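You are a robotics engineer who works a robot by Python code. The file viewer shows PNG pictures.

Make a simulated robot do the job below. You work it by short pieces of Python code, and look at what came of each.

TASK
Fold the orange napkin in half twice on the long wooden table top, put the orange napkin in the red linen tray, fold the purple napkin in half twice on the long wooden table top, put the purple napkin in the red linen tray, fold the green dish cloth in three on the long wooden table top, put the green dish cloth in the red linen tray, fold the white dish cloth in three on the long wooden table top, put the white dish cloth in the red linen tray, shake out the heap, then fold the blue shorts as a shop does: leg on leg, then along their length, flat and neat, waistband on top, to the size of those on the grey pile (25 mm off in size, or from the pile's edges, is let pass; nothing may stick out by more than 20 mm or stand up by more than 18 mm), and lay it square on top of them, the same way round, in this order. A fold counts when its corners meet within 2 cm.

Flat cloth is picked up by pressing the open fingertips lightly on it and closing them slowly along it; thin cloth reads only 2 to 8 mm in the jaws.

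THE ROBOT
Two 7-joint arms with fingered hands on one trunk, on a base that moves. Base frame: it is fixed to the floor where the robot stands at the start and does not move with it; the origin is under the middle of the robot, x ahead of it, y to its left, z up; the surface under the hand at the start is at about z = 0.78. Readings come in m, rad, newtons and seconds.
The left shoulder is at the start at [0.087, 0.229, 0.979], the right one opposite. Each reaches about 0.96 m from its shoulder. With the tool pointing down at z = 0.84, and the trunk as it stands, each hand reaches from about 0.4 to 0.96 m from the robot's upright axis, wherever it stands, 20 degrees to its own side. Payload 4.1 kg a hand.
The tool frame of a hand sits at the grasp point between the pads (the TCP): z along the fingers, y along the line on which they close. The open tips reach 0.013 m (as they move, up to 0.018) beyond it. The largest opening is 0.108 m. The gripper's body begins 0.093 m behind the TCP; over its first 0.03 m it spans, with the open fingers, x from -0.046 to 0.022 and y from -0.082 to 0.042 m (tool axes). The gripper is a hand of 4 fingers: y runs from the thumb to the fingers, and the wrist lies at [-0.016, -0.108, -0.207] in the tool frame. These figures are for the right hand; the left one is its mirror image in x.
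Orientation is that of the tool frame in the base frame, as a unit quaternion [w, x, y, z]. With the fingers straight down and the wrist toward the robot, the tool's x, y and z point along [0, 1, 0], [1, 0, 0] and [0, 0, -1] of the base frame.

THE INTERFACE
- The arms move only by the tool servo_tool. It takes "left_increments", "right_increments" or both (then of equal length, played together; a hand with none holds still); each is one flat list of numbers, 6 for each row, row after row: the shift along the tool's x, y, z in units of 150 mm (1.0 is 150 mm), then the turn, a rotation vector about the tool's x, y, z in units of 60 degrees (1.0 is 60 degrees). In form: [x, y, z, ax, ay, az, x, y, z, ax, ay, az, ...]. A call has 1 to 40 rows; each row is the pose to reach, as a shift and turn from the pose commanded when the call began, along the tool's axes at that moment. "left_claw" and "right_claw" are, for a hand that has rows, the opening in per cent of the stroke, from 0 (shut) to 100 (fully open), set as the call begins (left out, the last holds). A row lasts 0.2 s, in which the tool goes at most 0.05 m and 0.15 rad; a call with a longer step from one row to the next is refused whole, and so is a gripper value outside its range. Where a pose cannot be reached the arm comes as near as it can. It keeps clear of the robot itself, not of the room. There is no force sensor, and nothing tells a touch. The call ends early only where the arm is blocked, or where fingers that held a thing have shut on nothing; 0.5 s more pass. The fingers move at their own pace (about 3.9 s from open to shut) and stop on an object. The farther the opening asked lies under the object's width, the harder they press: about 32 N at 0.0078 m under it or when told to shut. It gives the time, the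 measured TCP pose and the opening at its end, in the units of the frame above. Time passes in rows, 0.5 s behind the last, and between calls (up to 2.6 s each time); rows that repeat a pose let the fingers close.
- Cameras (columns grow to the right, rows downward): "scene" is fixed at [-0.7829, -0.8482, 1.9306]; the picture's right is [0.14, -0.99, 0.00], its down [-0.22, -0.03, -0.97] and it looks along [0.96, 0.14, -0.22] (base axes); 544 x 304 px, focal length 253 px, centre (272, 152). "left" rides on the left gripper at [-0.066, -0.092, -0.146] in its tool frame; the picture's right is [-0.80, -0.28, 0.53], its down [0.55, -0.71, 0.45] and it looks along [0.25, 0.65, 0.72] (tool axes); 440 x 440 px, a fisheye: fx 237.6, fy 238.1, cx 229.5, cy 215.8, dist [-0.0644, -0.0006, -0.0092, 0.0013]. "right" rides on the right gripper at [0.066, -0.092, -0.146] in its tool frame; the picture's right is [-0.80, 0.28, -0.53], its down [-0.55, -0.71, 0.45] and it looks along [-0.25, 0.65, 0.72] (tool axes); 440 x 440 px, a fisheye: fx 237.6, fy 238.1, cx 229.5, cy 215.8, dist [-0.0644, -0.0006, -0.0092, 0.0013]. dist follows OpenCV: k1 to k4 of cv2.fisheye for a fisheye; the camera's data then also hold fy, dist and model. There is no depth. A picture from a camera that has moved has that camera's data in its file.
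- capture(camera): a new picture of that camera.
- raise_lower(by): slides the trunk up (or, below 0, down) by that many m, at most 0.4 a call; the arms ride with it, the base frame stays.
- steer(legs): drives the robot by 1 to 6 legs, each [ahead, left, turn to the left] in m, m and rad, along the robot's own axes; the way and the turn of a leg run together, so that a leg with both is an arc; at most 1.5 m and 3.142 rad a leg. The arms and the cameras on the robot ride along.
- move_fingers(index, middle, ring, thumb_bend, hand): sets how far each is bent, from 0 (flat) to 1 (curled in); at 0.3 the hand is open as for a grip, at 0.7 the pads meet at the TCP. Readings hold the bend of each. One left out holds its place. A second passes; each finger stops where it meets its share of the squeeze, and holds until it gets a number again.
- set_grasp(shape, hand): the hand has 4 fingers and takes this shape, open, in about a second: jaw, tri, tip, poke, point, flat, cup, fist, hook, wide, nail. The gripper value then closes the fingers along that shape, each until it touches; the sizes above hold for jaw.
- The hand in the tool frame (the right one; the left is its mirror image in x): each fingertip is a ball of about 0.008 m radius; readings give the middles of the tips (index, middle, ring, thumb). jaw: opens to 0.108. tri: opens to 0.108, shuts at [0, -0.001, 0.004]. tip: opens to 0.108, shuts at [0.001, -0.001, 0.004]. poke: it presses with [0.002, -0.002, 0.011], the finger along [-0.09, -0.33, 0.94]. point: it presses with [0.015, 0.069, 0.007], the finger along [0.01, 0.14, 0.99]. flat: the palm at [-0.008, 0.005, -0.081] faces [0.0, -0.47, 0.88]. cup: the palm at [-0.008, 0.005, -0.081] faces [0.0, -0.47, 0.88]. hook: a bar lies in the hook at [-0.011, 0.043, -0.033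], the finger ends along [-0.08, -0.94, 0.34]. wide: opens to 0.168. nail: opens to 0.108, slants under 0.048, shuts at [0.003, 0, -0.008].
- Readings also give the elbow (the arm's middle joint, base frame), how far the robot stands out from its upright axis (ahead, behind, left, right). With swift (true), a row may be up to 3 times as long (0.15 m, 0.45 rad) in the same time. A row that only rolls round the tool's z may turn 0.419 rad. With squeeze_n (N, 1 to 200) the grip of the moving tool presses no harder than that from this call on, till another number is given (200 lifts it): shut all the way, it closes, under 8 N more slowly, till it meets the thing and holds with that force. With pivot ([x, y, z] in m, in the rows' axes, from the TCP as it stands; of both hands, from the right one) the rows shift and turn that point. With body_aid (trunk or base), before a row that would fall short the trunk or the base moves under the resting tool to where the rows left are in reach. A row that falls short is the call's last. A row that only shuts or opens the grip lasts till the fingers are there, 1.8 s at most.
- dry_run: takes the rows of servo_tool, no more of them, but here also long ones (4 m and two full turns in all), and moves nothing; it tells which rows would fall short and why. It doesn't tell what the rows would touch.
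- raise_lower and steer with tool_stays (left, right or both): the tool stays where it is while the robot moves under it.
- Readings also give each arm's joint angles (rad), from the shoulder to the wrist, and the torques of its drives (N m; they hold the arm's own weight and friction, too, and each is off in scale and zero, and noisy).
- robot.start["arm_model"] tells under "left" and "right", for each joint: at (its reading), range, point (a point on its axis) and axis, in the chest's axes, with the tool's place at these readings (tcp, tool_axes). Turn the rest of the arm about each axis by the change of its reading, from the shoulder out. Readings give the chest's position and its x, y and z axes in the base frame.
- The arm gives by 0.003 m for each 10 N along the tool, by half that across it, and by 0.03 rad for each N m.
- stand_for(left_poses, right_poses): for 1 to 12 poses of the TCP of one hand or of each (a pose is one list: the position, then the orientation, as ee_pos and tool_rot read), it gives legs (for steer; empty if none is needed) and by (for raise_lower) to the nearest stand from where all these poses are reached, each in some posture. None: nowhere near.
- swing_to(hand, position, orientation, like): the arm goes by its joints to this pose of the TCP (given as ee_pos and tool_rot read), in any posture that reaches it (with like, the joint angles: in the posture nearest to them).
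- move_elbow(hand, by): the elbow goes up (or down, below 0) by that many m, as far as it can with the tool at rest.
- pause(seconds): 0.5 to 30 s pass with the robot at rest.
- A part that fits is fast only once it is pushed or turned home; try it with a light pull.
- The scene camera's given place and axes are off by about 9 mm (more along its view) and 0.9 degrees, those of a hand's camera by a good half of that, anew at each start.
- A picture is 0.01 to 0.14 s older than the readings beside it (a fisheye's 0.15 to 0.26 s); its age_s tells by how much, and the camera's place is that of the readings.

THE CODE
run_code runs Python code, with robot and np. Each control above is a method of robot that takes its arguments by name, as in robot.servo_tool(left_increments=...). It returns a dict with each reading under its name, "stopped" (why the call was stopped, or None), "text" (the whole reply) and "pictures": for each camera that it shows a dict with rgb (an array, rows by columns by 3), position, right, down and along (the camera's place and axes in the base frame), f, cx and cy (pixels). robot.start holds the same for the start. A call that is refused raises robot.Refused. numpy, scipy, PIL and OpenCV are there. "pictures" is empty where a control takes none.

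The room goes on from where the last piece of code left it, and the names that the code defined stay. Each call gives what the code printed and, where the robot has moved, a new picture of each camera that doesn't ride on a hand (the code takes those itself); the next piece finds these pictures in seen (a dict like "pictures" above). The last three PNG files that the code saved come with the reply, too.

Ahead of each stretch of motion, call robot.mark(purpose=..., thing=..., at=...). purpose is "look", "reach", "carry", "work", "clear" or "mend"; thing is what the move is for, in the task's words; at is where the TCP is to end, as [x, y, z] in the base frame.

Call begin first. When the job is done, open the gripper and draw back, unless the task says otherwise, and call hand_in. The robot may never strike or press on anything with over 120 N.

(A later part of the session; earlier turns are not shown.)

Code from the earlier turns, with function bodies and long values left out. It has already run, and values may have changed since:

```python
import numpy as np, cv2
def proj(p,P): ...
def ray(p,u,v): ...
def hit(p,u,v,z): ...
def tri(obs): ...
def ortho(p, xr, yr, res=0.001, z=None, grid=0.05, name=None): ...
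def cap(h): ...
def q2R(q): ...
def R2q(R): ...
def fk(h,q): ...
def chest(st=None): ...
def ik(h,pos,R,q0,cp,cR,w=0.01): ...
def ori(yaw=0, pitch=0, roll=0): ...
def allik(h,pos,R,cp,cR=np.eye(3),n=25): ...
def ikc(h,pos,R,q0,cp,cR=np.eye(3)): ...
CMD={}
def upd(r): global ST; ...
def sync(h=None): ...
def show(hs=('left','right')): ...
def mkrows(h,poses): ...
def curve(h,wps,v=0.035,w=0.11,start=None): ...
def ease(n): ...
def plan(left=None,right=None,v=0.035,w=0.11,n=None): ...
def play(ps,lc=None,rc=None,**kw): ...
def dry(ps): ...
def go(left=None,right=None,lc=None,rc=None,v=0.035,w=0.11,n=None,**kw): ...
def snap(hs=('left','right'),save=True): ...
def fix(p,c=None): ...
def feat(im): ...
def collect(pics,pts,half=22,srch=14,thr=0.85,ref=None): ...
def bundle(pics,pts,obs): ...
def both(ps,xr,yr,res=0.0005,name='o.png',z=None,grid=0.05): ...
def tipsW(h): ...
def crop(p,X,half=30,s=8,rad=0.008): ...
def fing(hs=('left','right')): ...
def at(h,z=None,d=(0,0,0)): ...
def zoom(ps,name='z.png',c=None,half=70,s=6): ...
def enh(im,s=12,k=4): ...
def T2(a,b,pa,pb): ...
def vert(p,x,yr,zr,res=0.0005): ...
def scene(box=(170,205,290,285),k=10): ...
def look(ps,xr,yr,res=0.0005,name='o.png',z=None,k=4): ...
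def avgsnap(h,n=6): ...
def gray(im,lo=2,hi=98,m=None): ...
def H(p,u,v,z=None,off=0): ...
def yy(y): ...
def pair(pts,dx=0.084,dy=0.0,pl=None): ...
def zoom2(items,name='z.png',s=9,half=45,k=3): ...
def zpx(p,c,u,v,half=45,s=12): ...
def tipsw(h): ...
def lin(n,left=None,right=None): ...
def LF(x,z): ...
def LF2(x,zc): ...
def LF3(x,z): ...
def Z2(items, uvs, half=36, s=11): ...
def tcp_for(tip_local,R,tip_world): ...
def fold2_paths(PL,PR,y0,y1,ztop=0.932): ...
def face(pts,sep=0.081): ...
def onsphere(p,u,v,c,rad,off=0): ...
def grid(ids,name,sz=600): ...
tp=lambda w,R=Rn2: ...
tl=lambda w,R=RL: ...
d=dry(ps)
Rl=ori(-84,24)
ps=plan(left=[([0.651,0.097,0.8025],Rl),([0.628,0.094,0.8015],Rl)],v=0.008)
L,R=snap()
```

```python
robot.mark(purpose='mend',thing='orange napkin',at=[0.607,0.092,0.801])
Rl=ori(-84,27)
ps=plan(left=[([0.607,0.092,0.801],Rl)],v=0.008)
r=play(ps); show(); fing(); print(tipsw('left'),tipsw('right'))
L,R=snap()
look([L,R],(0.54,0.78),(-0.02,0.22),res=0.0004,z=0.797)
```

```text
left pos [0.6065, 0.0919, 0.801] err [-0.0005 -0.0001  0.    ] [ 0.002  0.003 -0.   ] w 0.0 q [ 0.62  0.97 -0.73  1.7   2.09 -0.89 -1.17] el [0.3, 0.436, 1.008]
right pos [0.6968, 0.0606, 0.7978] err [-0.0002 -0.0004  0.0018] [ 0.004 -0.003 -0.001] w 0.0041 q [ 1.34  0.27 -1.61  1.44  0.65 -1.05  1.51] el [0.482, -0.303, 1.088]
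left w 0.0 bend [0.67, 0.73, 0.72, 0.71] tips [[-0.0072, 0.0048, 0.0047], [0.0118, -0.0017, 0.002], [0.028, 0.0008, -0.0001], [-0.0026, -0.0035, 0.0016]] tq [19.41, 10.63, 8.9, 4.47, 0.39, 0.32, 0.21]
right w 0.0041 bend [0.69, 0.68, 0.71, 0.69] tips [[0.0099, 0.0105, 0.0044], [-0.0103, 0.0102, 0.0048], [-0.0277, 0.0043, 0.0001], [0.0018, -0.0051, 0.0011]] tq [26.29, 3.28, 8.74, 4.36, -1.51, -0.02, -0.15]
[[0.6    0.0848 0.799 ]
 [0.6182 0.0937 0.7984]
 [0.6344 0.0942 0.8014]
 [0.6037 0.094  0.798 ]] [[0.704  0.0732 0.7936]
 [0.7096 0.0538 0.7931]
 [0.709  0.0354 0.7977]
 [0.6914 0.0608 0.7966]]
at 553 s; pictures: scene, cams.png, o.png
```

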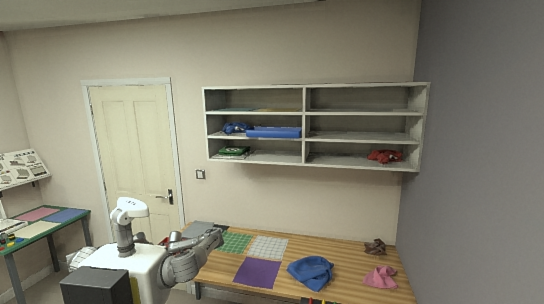

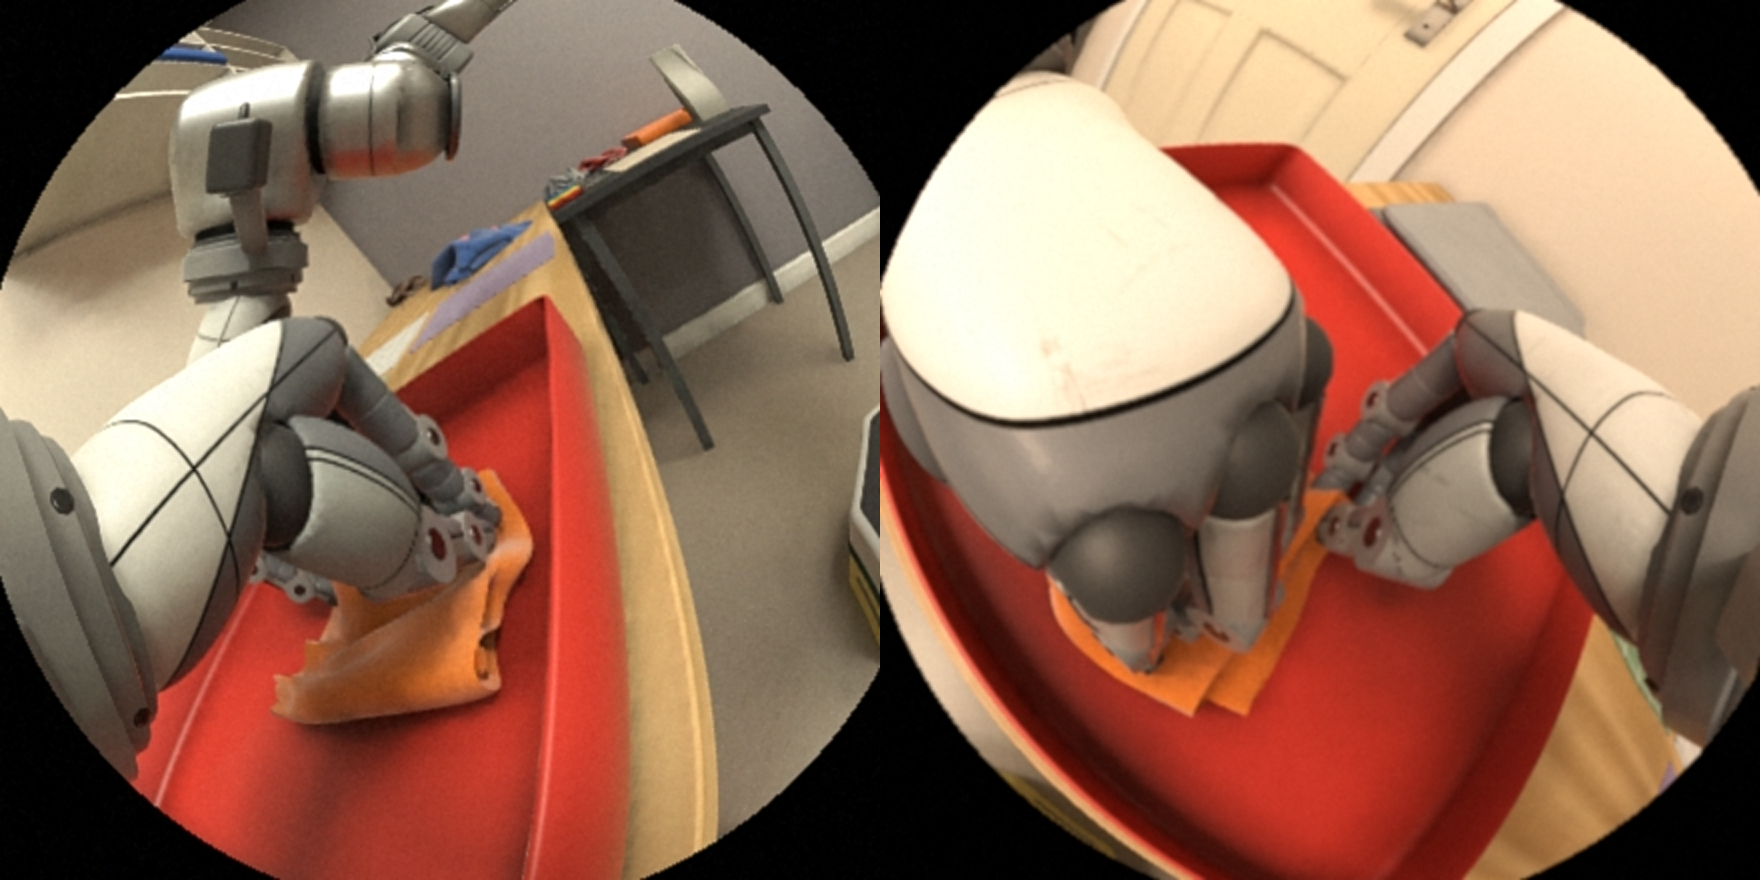

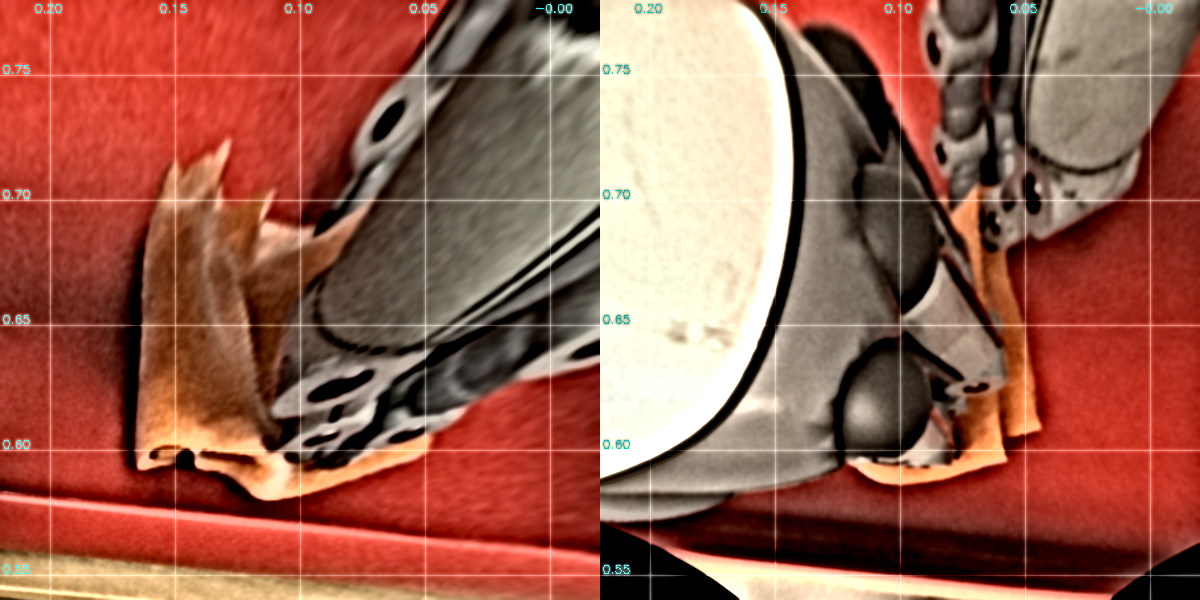

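```python
robot.mark(purpose='clear',thing='orange napkin',at=[0.72,0.02,0.85])
ps=plan(left=[([0.600,0.090,0.7975],Rl)],right=[([0.697,0.060,0.7985],CMD['right'][1])],n=4)
r=play(ps,rc=16)
ps=plan(right=[([0.699,0.057,0.812],CMD['right'][1]),([0.735,0.0,0.86],ori(35,5))],v=0.015)
r=play(ps,rc=30); show(); fing()
L,R=snap()
look([L,R],(0.54,0.78),(-0.02,0.22),res=0.0004,z=0.797)
```

```text
left pos [0.5996, 0.0899, 0.798] err [-0.0004 -0.0001  0.0005] [ 0.002  0.003 -0.   ] w 0.0 q [ 0.6   0.98 -0.73  1.73  2.09 -0.87 -1.16] el [0.295, 0.438, 1.007]
right pos [0.7348, -0.0006, 0.8611] err [-0.0002 -0.0006  0.0011] [-0.003 -0.003  0.   ] w 0.0292 q [ 1.4   0.51 -1.6   1.56  0.75 -0.76  1.16] el [0.487, -0.385, 1.139]
left w 0.0 bend [0.67, 0.73, 0.72, 0.71] tips [[-0.0072, 0.0048, 0.0047], [0.0118, -0.0017, 0.002], [0.028, 0.0008, -0.0001], [-0.0026, -0.0035, 0.0016]] tq [18.65, 10.96, 8.73, 5.42, 0.26, 0.39, 0.14]
right w 0.0292 bend [0.58, 0.58, 0.58, 0.59] tips [[0.0098, 0.0228, 0.0039], [-0.0087, 0.0234, 0.0046], [-0.0287, 0.024, 0.0005], [-0.0024, -0.0236, 0.0031]] tq [29.08, 5.87, 10.88, 3.79, -1.94, 0.17, 0.0]
at 557 s; pictures: scene, cams.png, o.png
```

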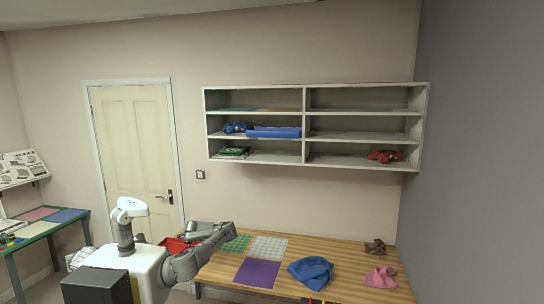

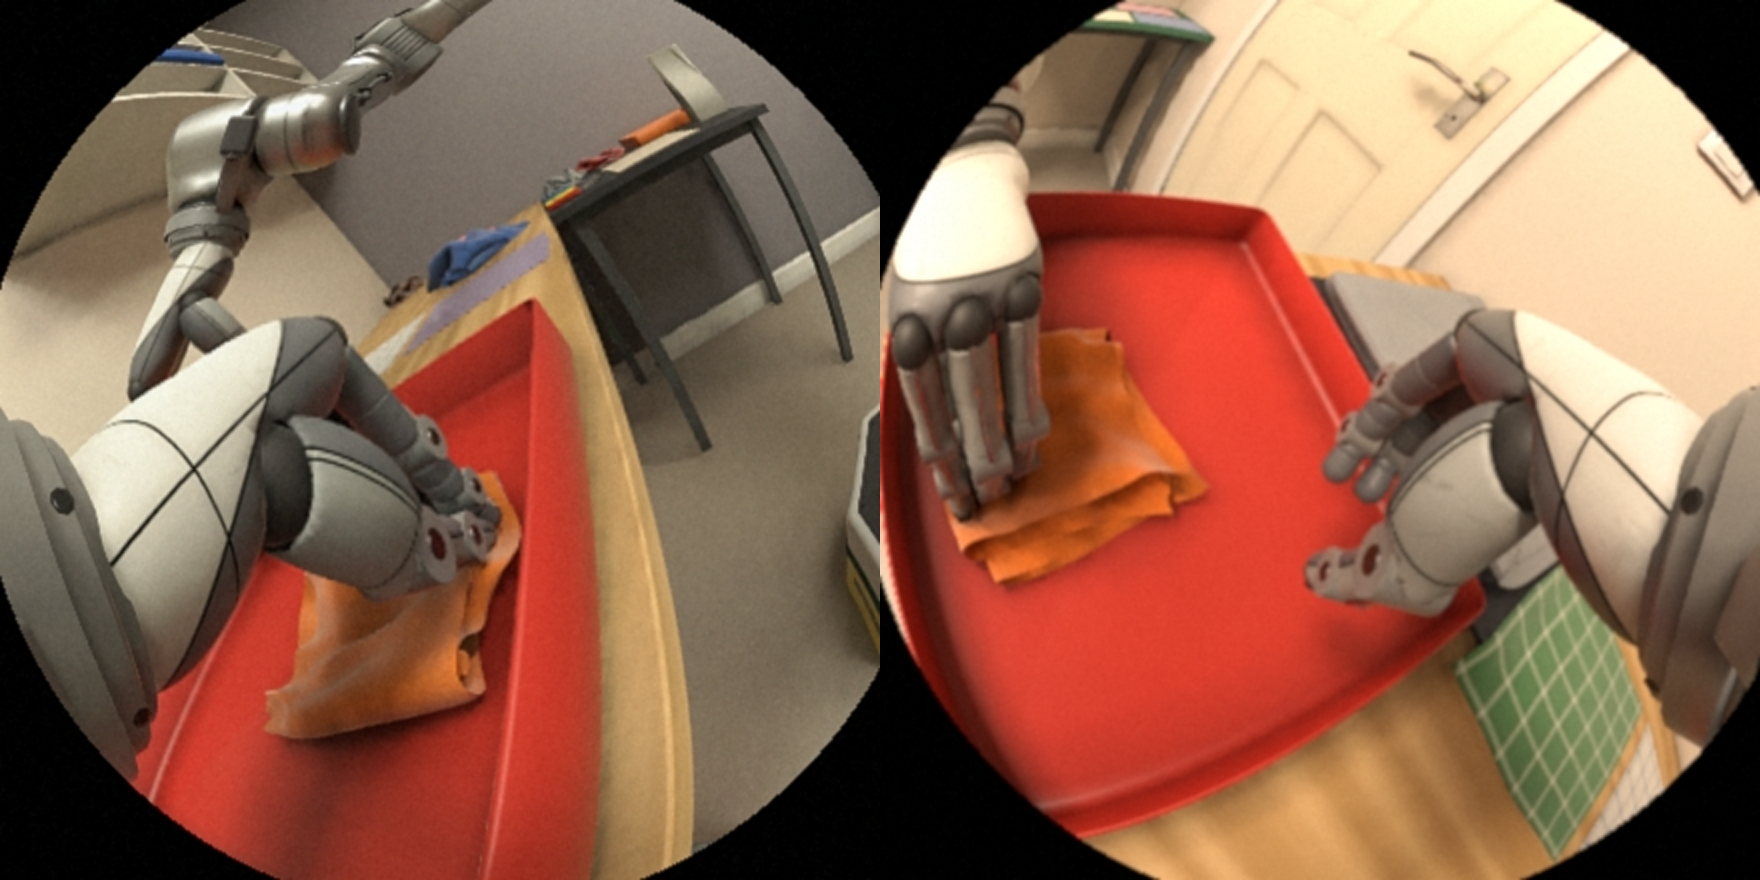

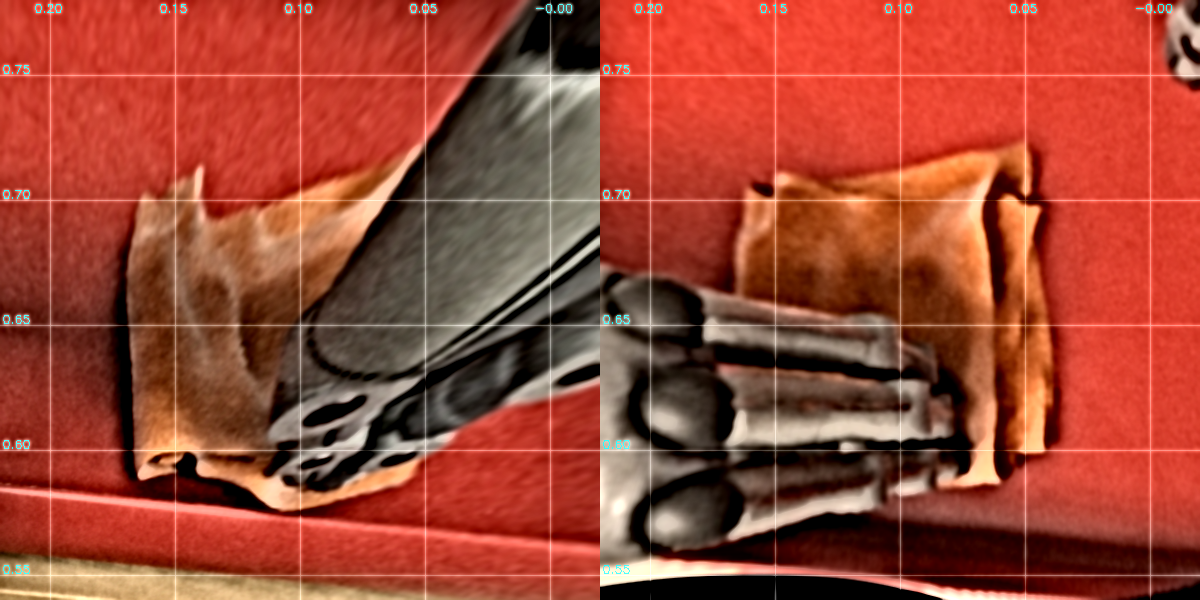

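```python
robot.mark(purpose='clear',thing='orange napkin',at=[0.78,0.13,0.87])
ps=plan(left=[([0.602,0.091,0.82],Rl),([0.66,0.12,0.865],ori(-80,15)),([0.79,0.15,0.875],ori(-70,8))],v=0.03)
d=dry(ps)
r=play(ps,lc=30); show(); fing()
L,R=snap()
La=avgsnap('left',5); Ra=avgsnap('right',5)
look([La,Ra],(0.54,0.78),(-0.02,0.22),res=0.0004,z=0.797)
items=[(La,[0.705,0.052,0.795]),(Ra,[0.705,0.052,0.795])]
zoom2(items,half=36,s=11)
```

```text
every row is in reach
left fingertips at the last pose, as now bent (base frame): [[0.785, 0.142, 0.871], [0.799, 0.155, 0.873], [0.816, 0.159, 0.875], [0.787, 0.151, 0.872]]
left pos [0.7896, 0.15, 0.8746] err [-0.0004  0.     -0.0004] [-0.003 -0.     0.002] w 0.0316 q [ 1.08  0.83 -0.88  1.18  1.86 -1.07 -0.88] el [0.418, 0.358, 1.094]
right pos [0.7345, -0.0004, 0.8611] err [-0.0005 -0.0004  0.0011] [-0.004  0.    -0.002] w 0.0292 q [ 1.4   0.51 -1.6   1.57  0.75 -0.77  1.16] el [0.487, -0.385, 1.139]
left w 0.0316 bend [0.57, 0.58, 0.58, 0.58] tips [[-0.009, 0.024, 0.0057], [0.0097, 0.0237, 0.0052], [0.0283, 0.0239, -0.0001], [0.0022, -0.024, 0.003]] tq [26.29, 10.12, 8.81, 3.61, -0.15, 0.72, 0.12]
right w 0.0292 bend [0.58, 0.58, 0.58, 0.59] tips [[0.0098, 0.0228, 0.0039], [-0.0087, 0.0234, 0.0046], [-0.0287, 0.024, 0.0005], [-0.0024, -0.0236, 0.0031]] tq [28.95, 5.36, 11.08, 3.55, -1.69, 0.4, -0.2]
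at 559 s; pictures: scene, cams.png, o.png, z.png
```

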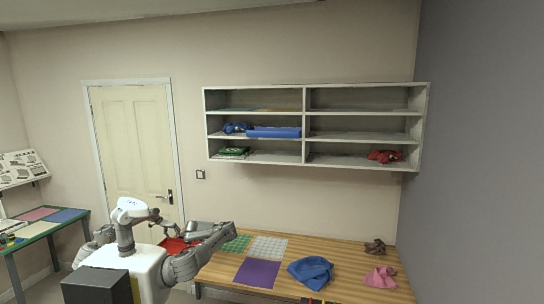

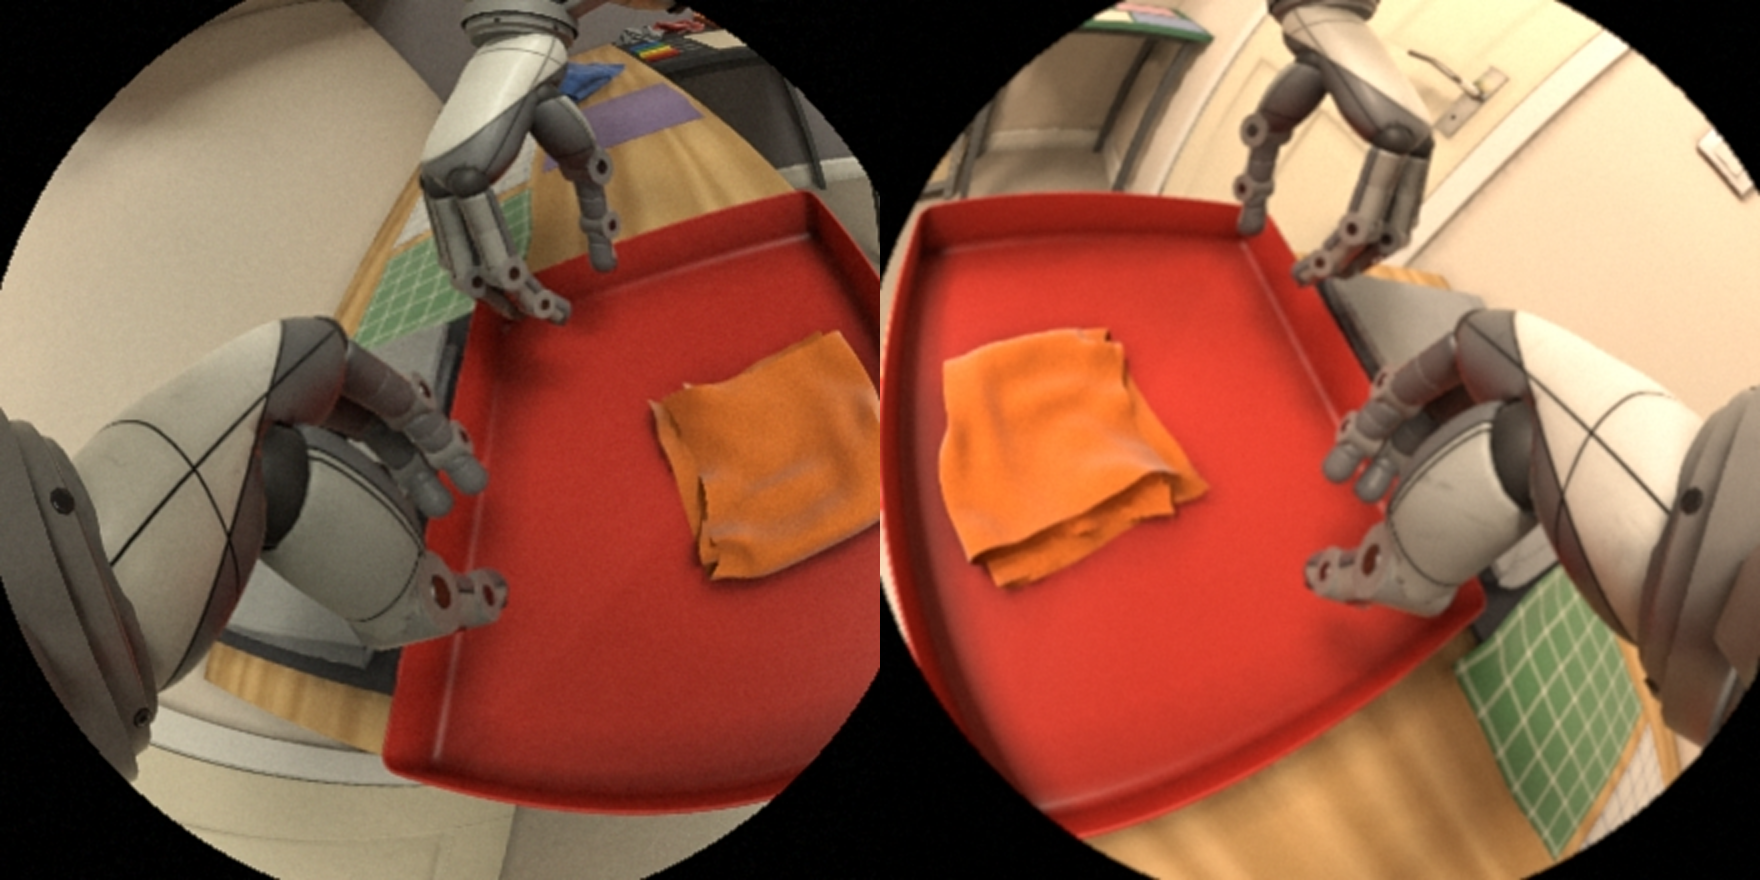

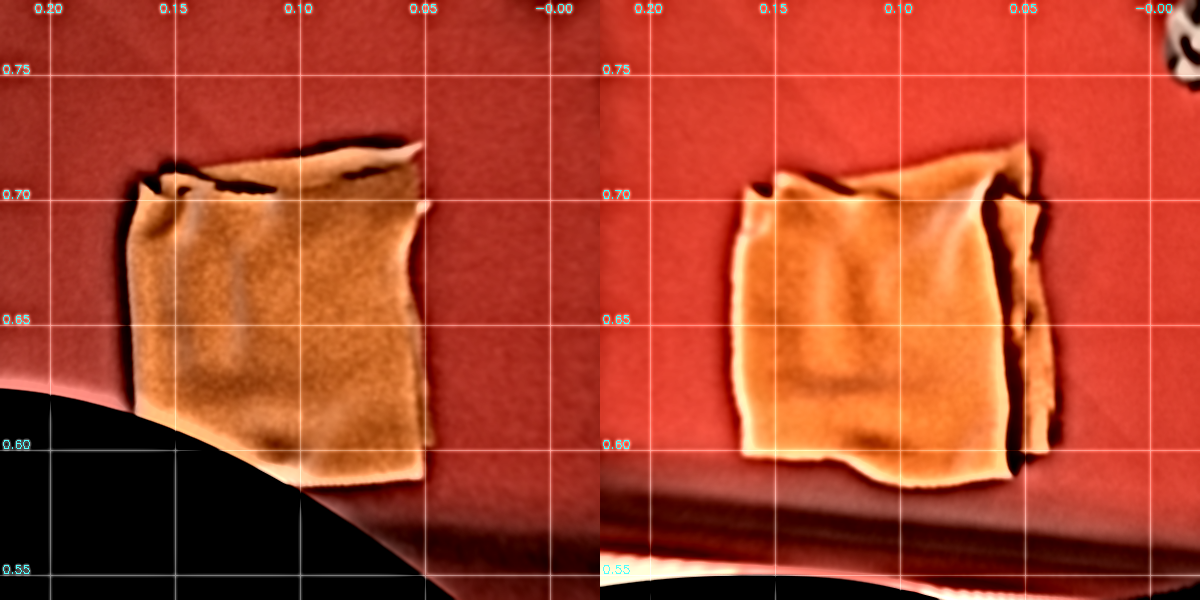

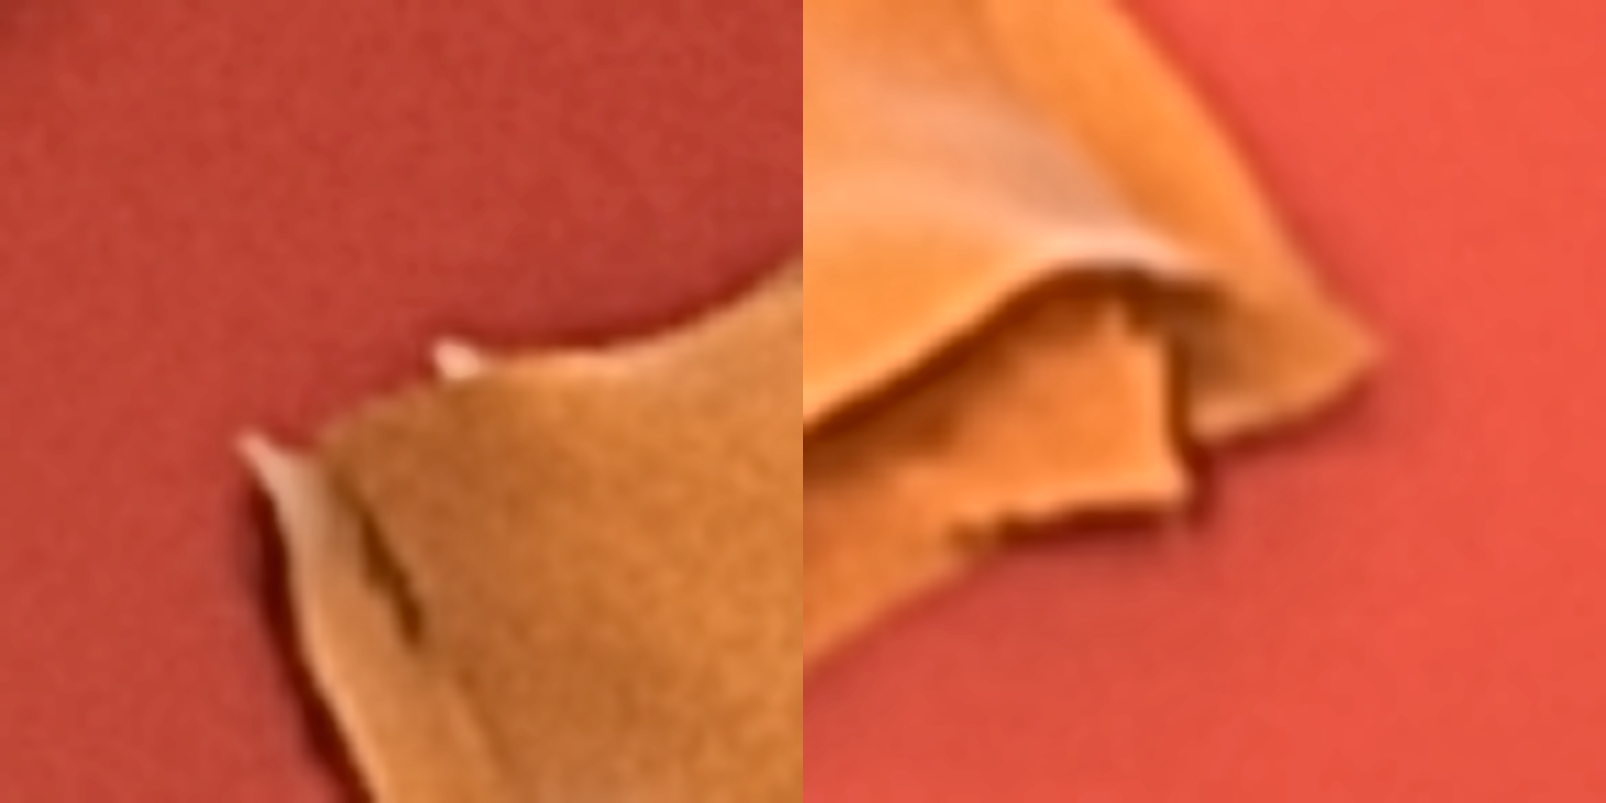

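```python
O2=Z2(items,[(243,438),(1383,350)]); B=Z2(items,[(437,345),(1183,495)]); A=Z2(items,[(322,440),(1222,288)])
for a,b in [('O2','B'),('A','B'),('A','O2')]: print(a,b,round(np.linalg.norm(eval(a)-eval(b)),4))
it2=[(La,[0.70,0.15,0.80]),(Ra,[0.70,0.15,0.80])]
zoom2(it2,half=36,s=11)
it3=[(Ra,[0.62,0.05,0.795]),(Ra,[0.67,0.05,0.795])]
zoom2(it3,name='z2.png',half=36,s=11)
```

```text
[0.7234 0.0504 0.7963] [0.0005 0.0005]
[0.6994 0.045  0.7933] [0. 0.]
[0.7118 0.0593 0.8004] [0.0024 0.0024]
O2 B 0.0247
A B 0.0202
A O2 0.0151
at 559 s; pictures: z.png, z2.png
```

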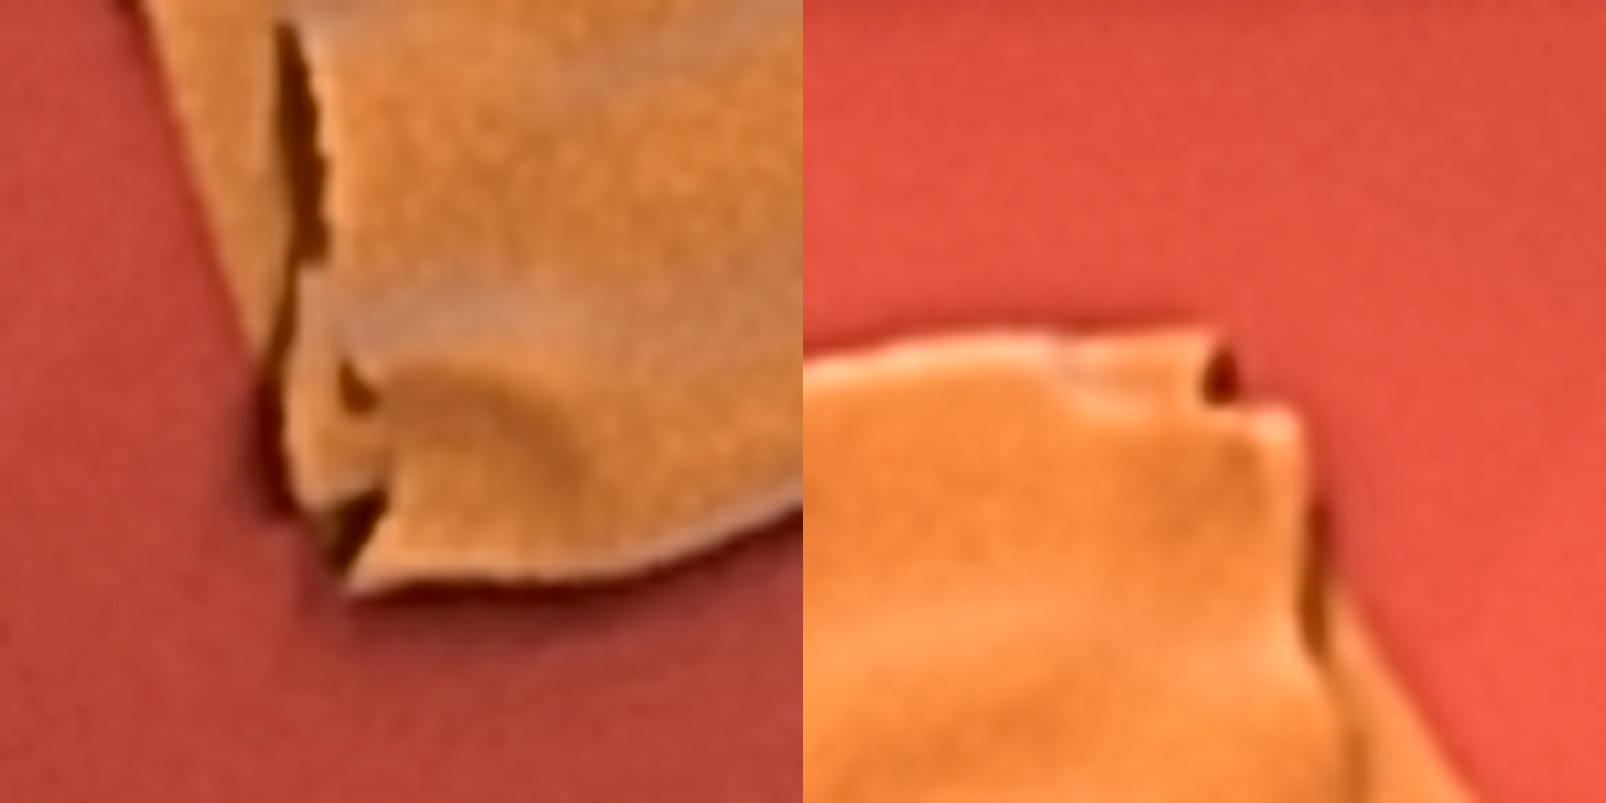

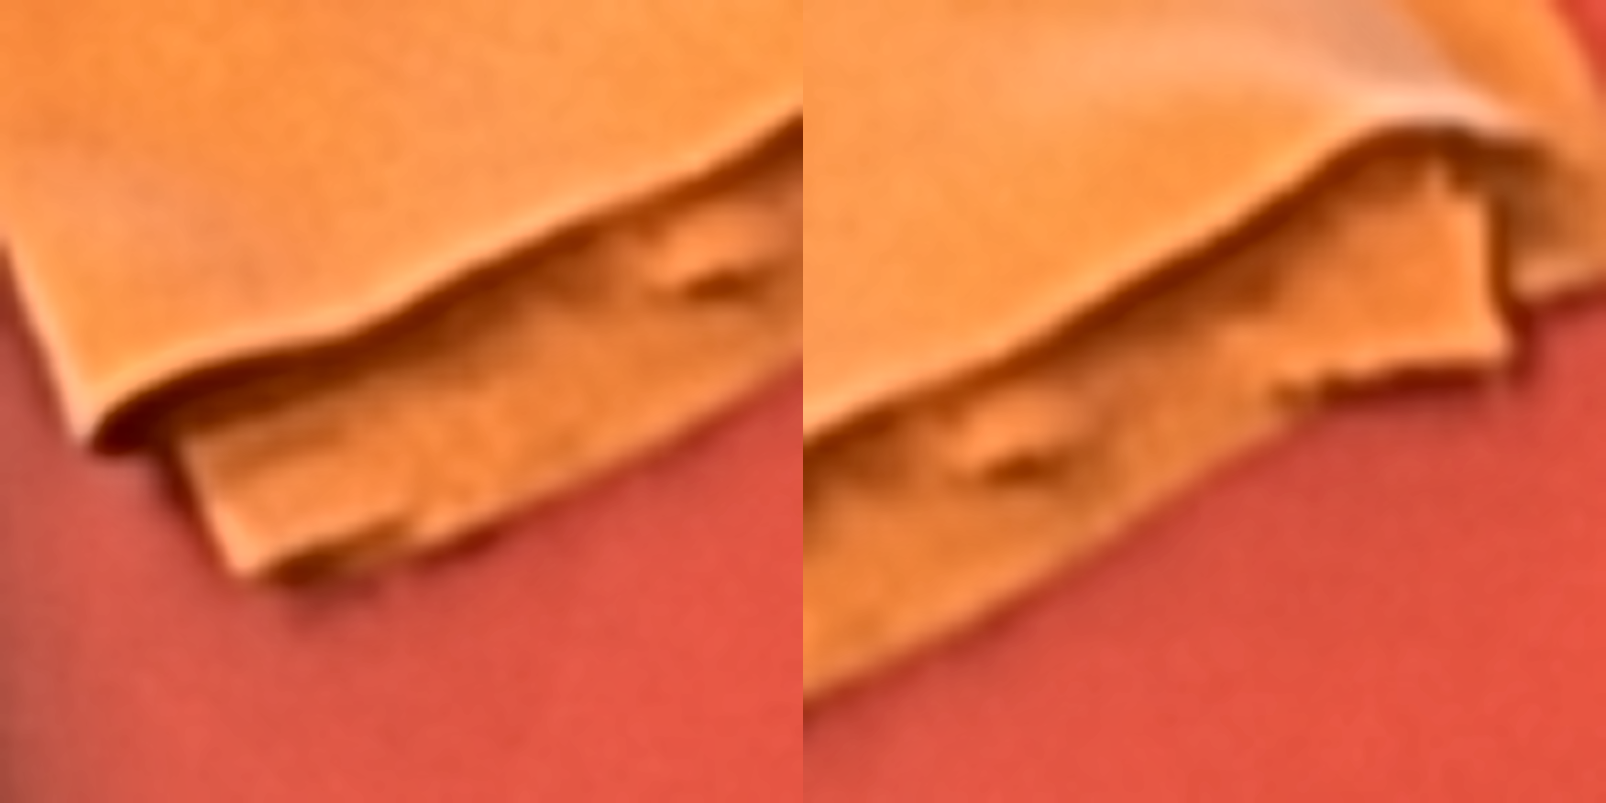

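```python
robot.mark(purpose='mend',thing='orange napkin',at=[0.64,0.058,0.7985])
R0=ori(-23.5,0.8); R1=ori(-15.3,0.8)
p0=tcp_for([-0.003,-0.0285,0.003],R0,[0.612,0.064,0.7955]); p1=tcp_for([-0.006,-0.05,0.002],R1,[0.612,0.064,0.7955])
p0[2]=p1[2]=0.7985
print(p0,p1)
ps=plan(right=[([0.665,0.045,0.845],ori(-10,2)),(p0+[0,0,0.018],R0)],v=0.03)
d=dry(ps)
if 'every row is in reach' in d['text']:
    r=play(ps,rc=39); show(); fing(); print(tipsw('right'))
    L,R=snap()
```

```text
[0.6393 0.0554 0.7985] [0.6618 0.0566 0.7985]
every row is in reach
right fingertips at the last pose, as now bent (base frame): [[0.664, 0.054, 0.813], [0.658, 0.037, 0.813], [0.651, 0.019, 0.817], [0.617, 0.063, 0.813]]
left pos [0.7896, 0.15, 0.8743] err [-0.0004  0.     -0.0007] [-0.003 -0.     0.002] w 0.0316 q [ 1.08  0.83 -0.88  1.18  1.86 -1.07 -0.88] el [0.418, 0.357, 1.095]
right pos [0.6392, 0.0546, 0.8163] err [-0.0001 -0.0008 -0.0002] [ 0.001 -0.002 -0.   ] w 0.0388 q [ 1.32  0.12 -1.51  1.5   0.71 -1.69  2.1 ] el [0.47, -0.252, 1.069]
left w 0.0316 bend [0.57, 0.58, 0.58, 0.58] tips [[-0.009, 0.024, 0.0057], [0.0097, 0.0237, 0.0052], [0.0283, 0.0239, -0.0001], [0.0022, -0.024, 0.003]] tq [26.6, 9.29, 9.47, 3.92, -0.06, 0.58, 0.16]
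right w 0.0388 bend [0.55, 0.54, 0.54, 0.56] tips [[0.0087, 0.0281, 0.0038], [-0.0095, 0.0291, 0.0049], [-0.0273, 0.0297, -0.0007], [-0.002, -0.0285, 0.0028]] tq [25.93, 1.44, 9.59, 6.03, -2.14, -0.53, -0.07]
[[0.6685 0.0514 0.813 ]
 [0.6622 0.0343 0.8118]
 [0.6555 0.0177 0.8174]
 [0.6123 0.0641 0.8131]]
at 562 s; pictures: scene, cams.png
```

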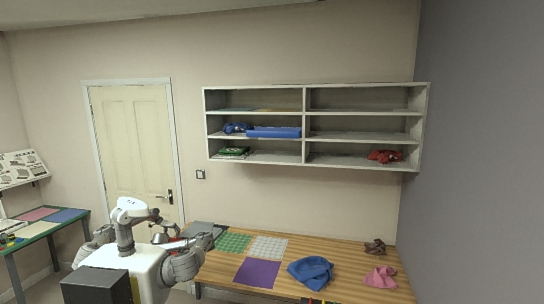

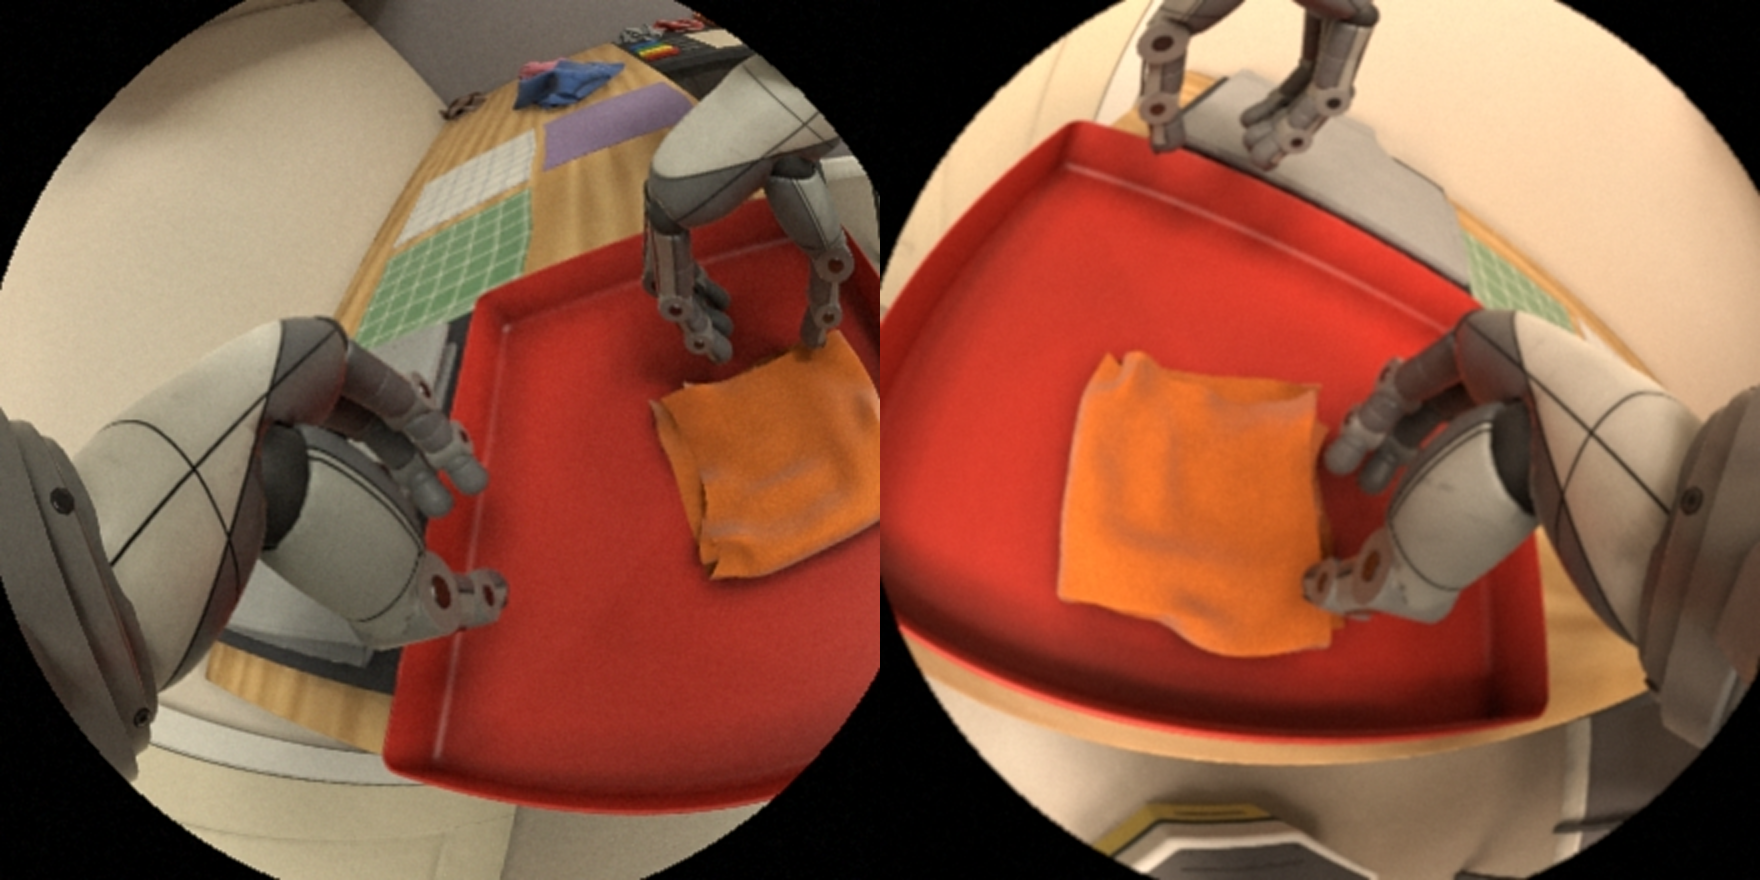

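```python
robot.mark(purpose='mend',thing='orange napkin',at=[0.662,0.057,0.7985])
r=play(plan(right=[(p0+[0,0.001,0],R0)],v=0.008))
show(('right',)); print(tipsw('right'))
r=play(lin(7,right=(p1+[0,0.001,0],R1)),rc=76); show(('right',)); fing(('right',)); print(tipsw('right'))
L,R=snap()
```

```text
right pos [0.639, 0.0562, 0.7992] err [-0.0003 -0.0002  0.0007] [-0.002 -0.002  0.004] w 0.0391 q [ 1.31  0.11 -1.54  1.47  0.7  -1.66  2.11] el [0.468, -0.249, 1.063]
[[0.6683 0.0531 0.7958]
 [0.6621 0.0359 0.7948]
 [0.6555 0.0194 0.8004]
 [0.6121 0.0656 0.7959]]
right pos [0.6615, 0.0577, 0.7985] err [-0.0003  0.0001  0.    ] [-0.003 -0.004  0.002] w 0.0809 q [ 1.32  0.14 -1.56  1.44  0.67 -1.52  1.98] el [0.472, -0.258, 1.07]
right w 0.0809 bend [0.4, 0.4, 0.4, 0.41] tips [[0.0091, 0.049, 0.0037], [-0.0088, 0.0478, 0.0053], [-0.0274, 0.0491, 0.0008], [-0.0061, -0.0506, 0.003]] tq [26.23, 3.16, 8.9, 5.82, -2.39, -0.34, -0.08]
[[0.7112 0.0536 0.7957]
 [0.7054 0.0366 0.7941]
 [0.7017 0.0184 0.7987]
 [0.6111 0.0651 0.7946]]
at 565 s; pictures: scene, cams.png
```

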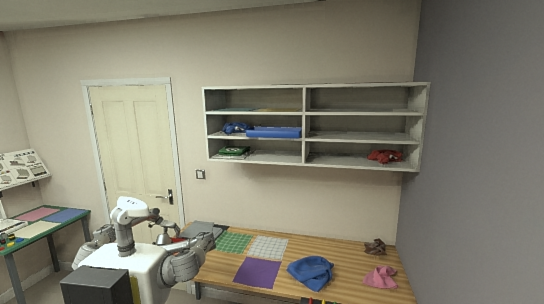

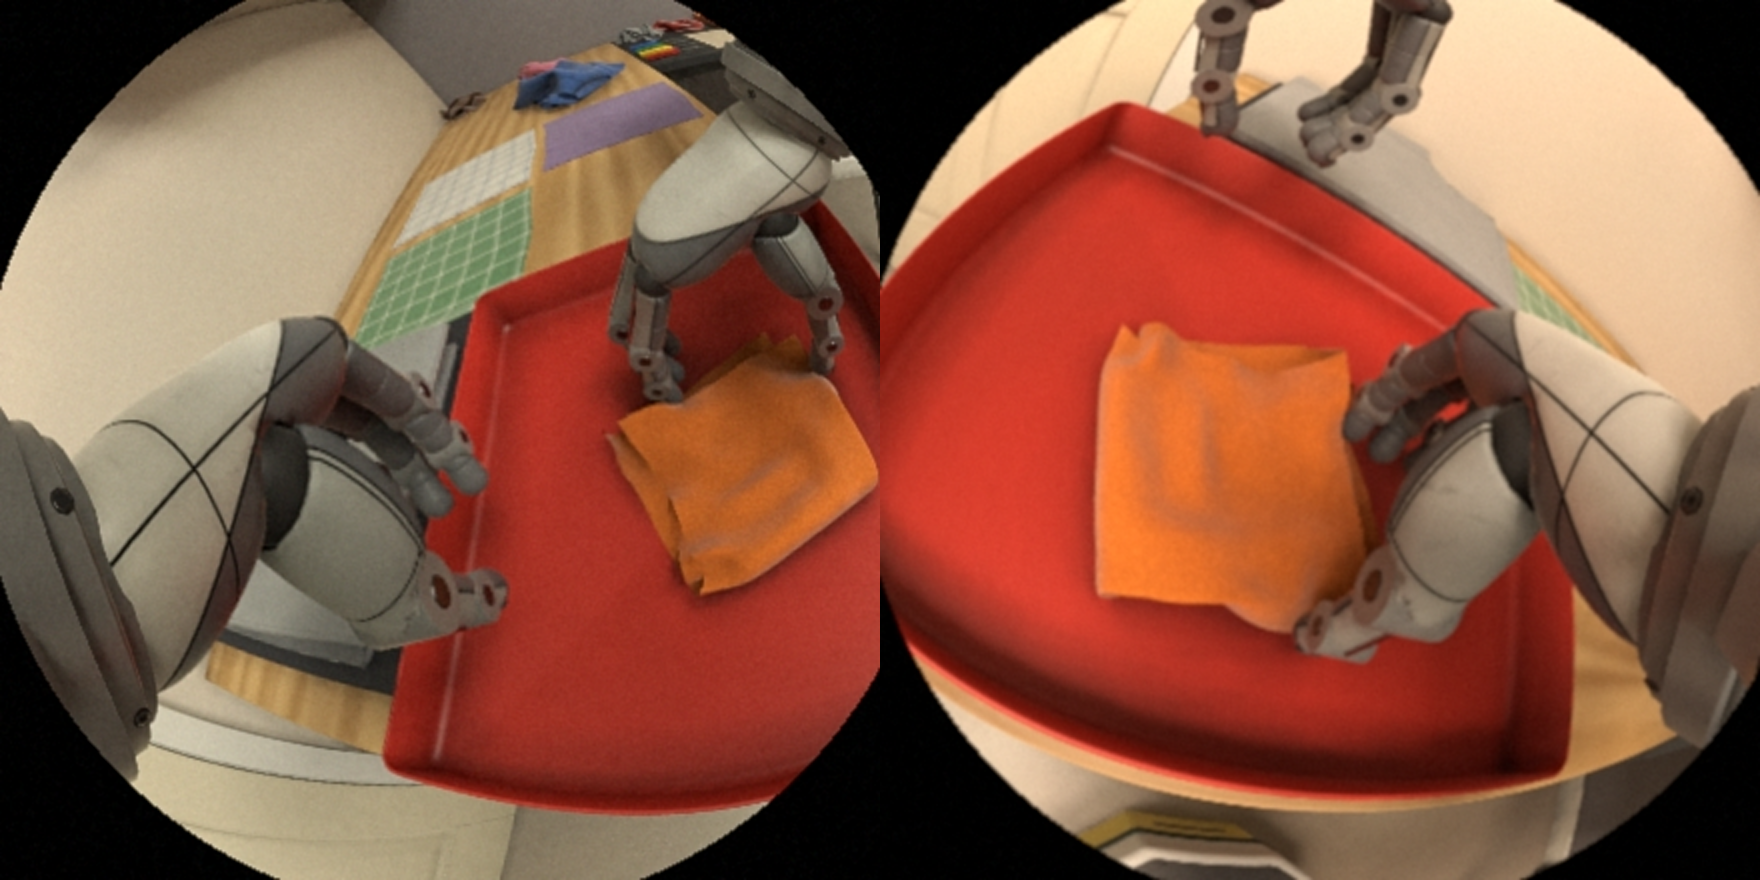

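```python
robot.mark(purpose='clear',thing='orange napkin',at=[0.745,-0.005,0.865])
ps=plan(right=[(at('right',0.82),R1),([0.70,0.03,0.855],ori(5,2)),([0.755,-0.005,0.865],ori(35,5))],v=0.03)
r=play(ps); r=play(lin(1,right=CMD['right']),rc=32) if False else r
show()
L,R=snap()
La=avgsnap('left',5); Ra=avgsnap('right',5)
look([La,Ra],(0.56,0.80),(-0.02,0.22),res=0.0004,z=0.797)
items=[(La,[0.735,0.065,0.795]),(Ra,[0.735,0.065,0.795])]
zoom2(items,half=36,s=11)
```

```text
left pos [0.7895, 0.15, 0.874] err [-0.0005  0.     -0.001 ] [-0.003 -0.     0.002] w 0.0316 q [ 1.08  0.83 -0.88  1.18  1.86 -1.07 -0.88] el [0.418, 0.358, 1.094]
right pos [0.755, -0.0064, 0.8655] err [ 0.     -0.0014  0.0005] [-0.001 -0.004 -0.002] w 0.0809 q [ 1.42  0.5  -1.6   1.51  0.8  -0.73  1.1 ] el [0.488, -0.381, 1.144]
at 567 s; pictures: scene, cams.png, o.png, z.png
```

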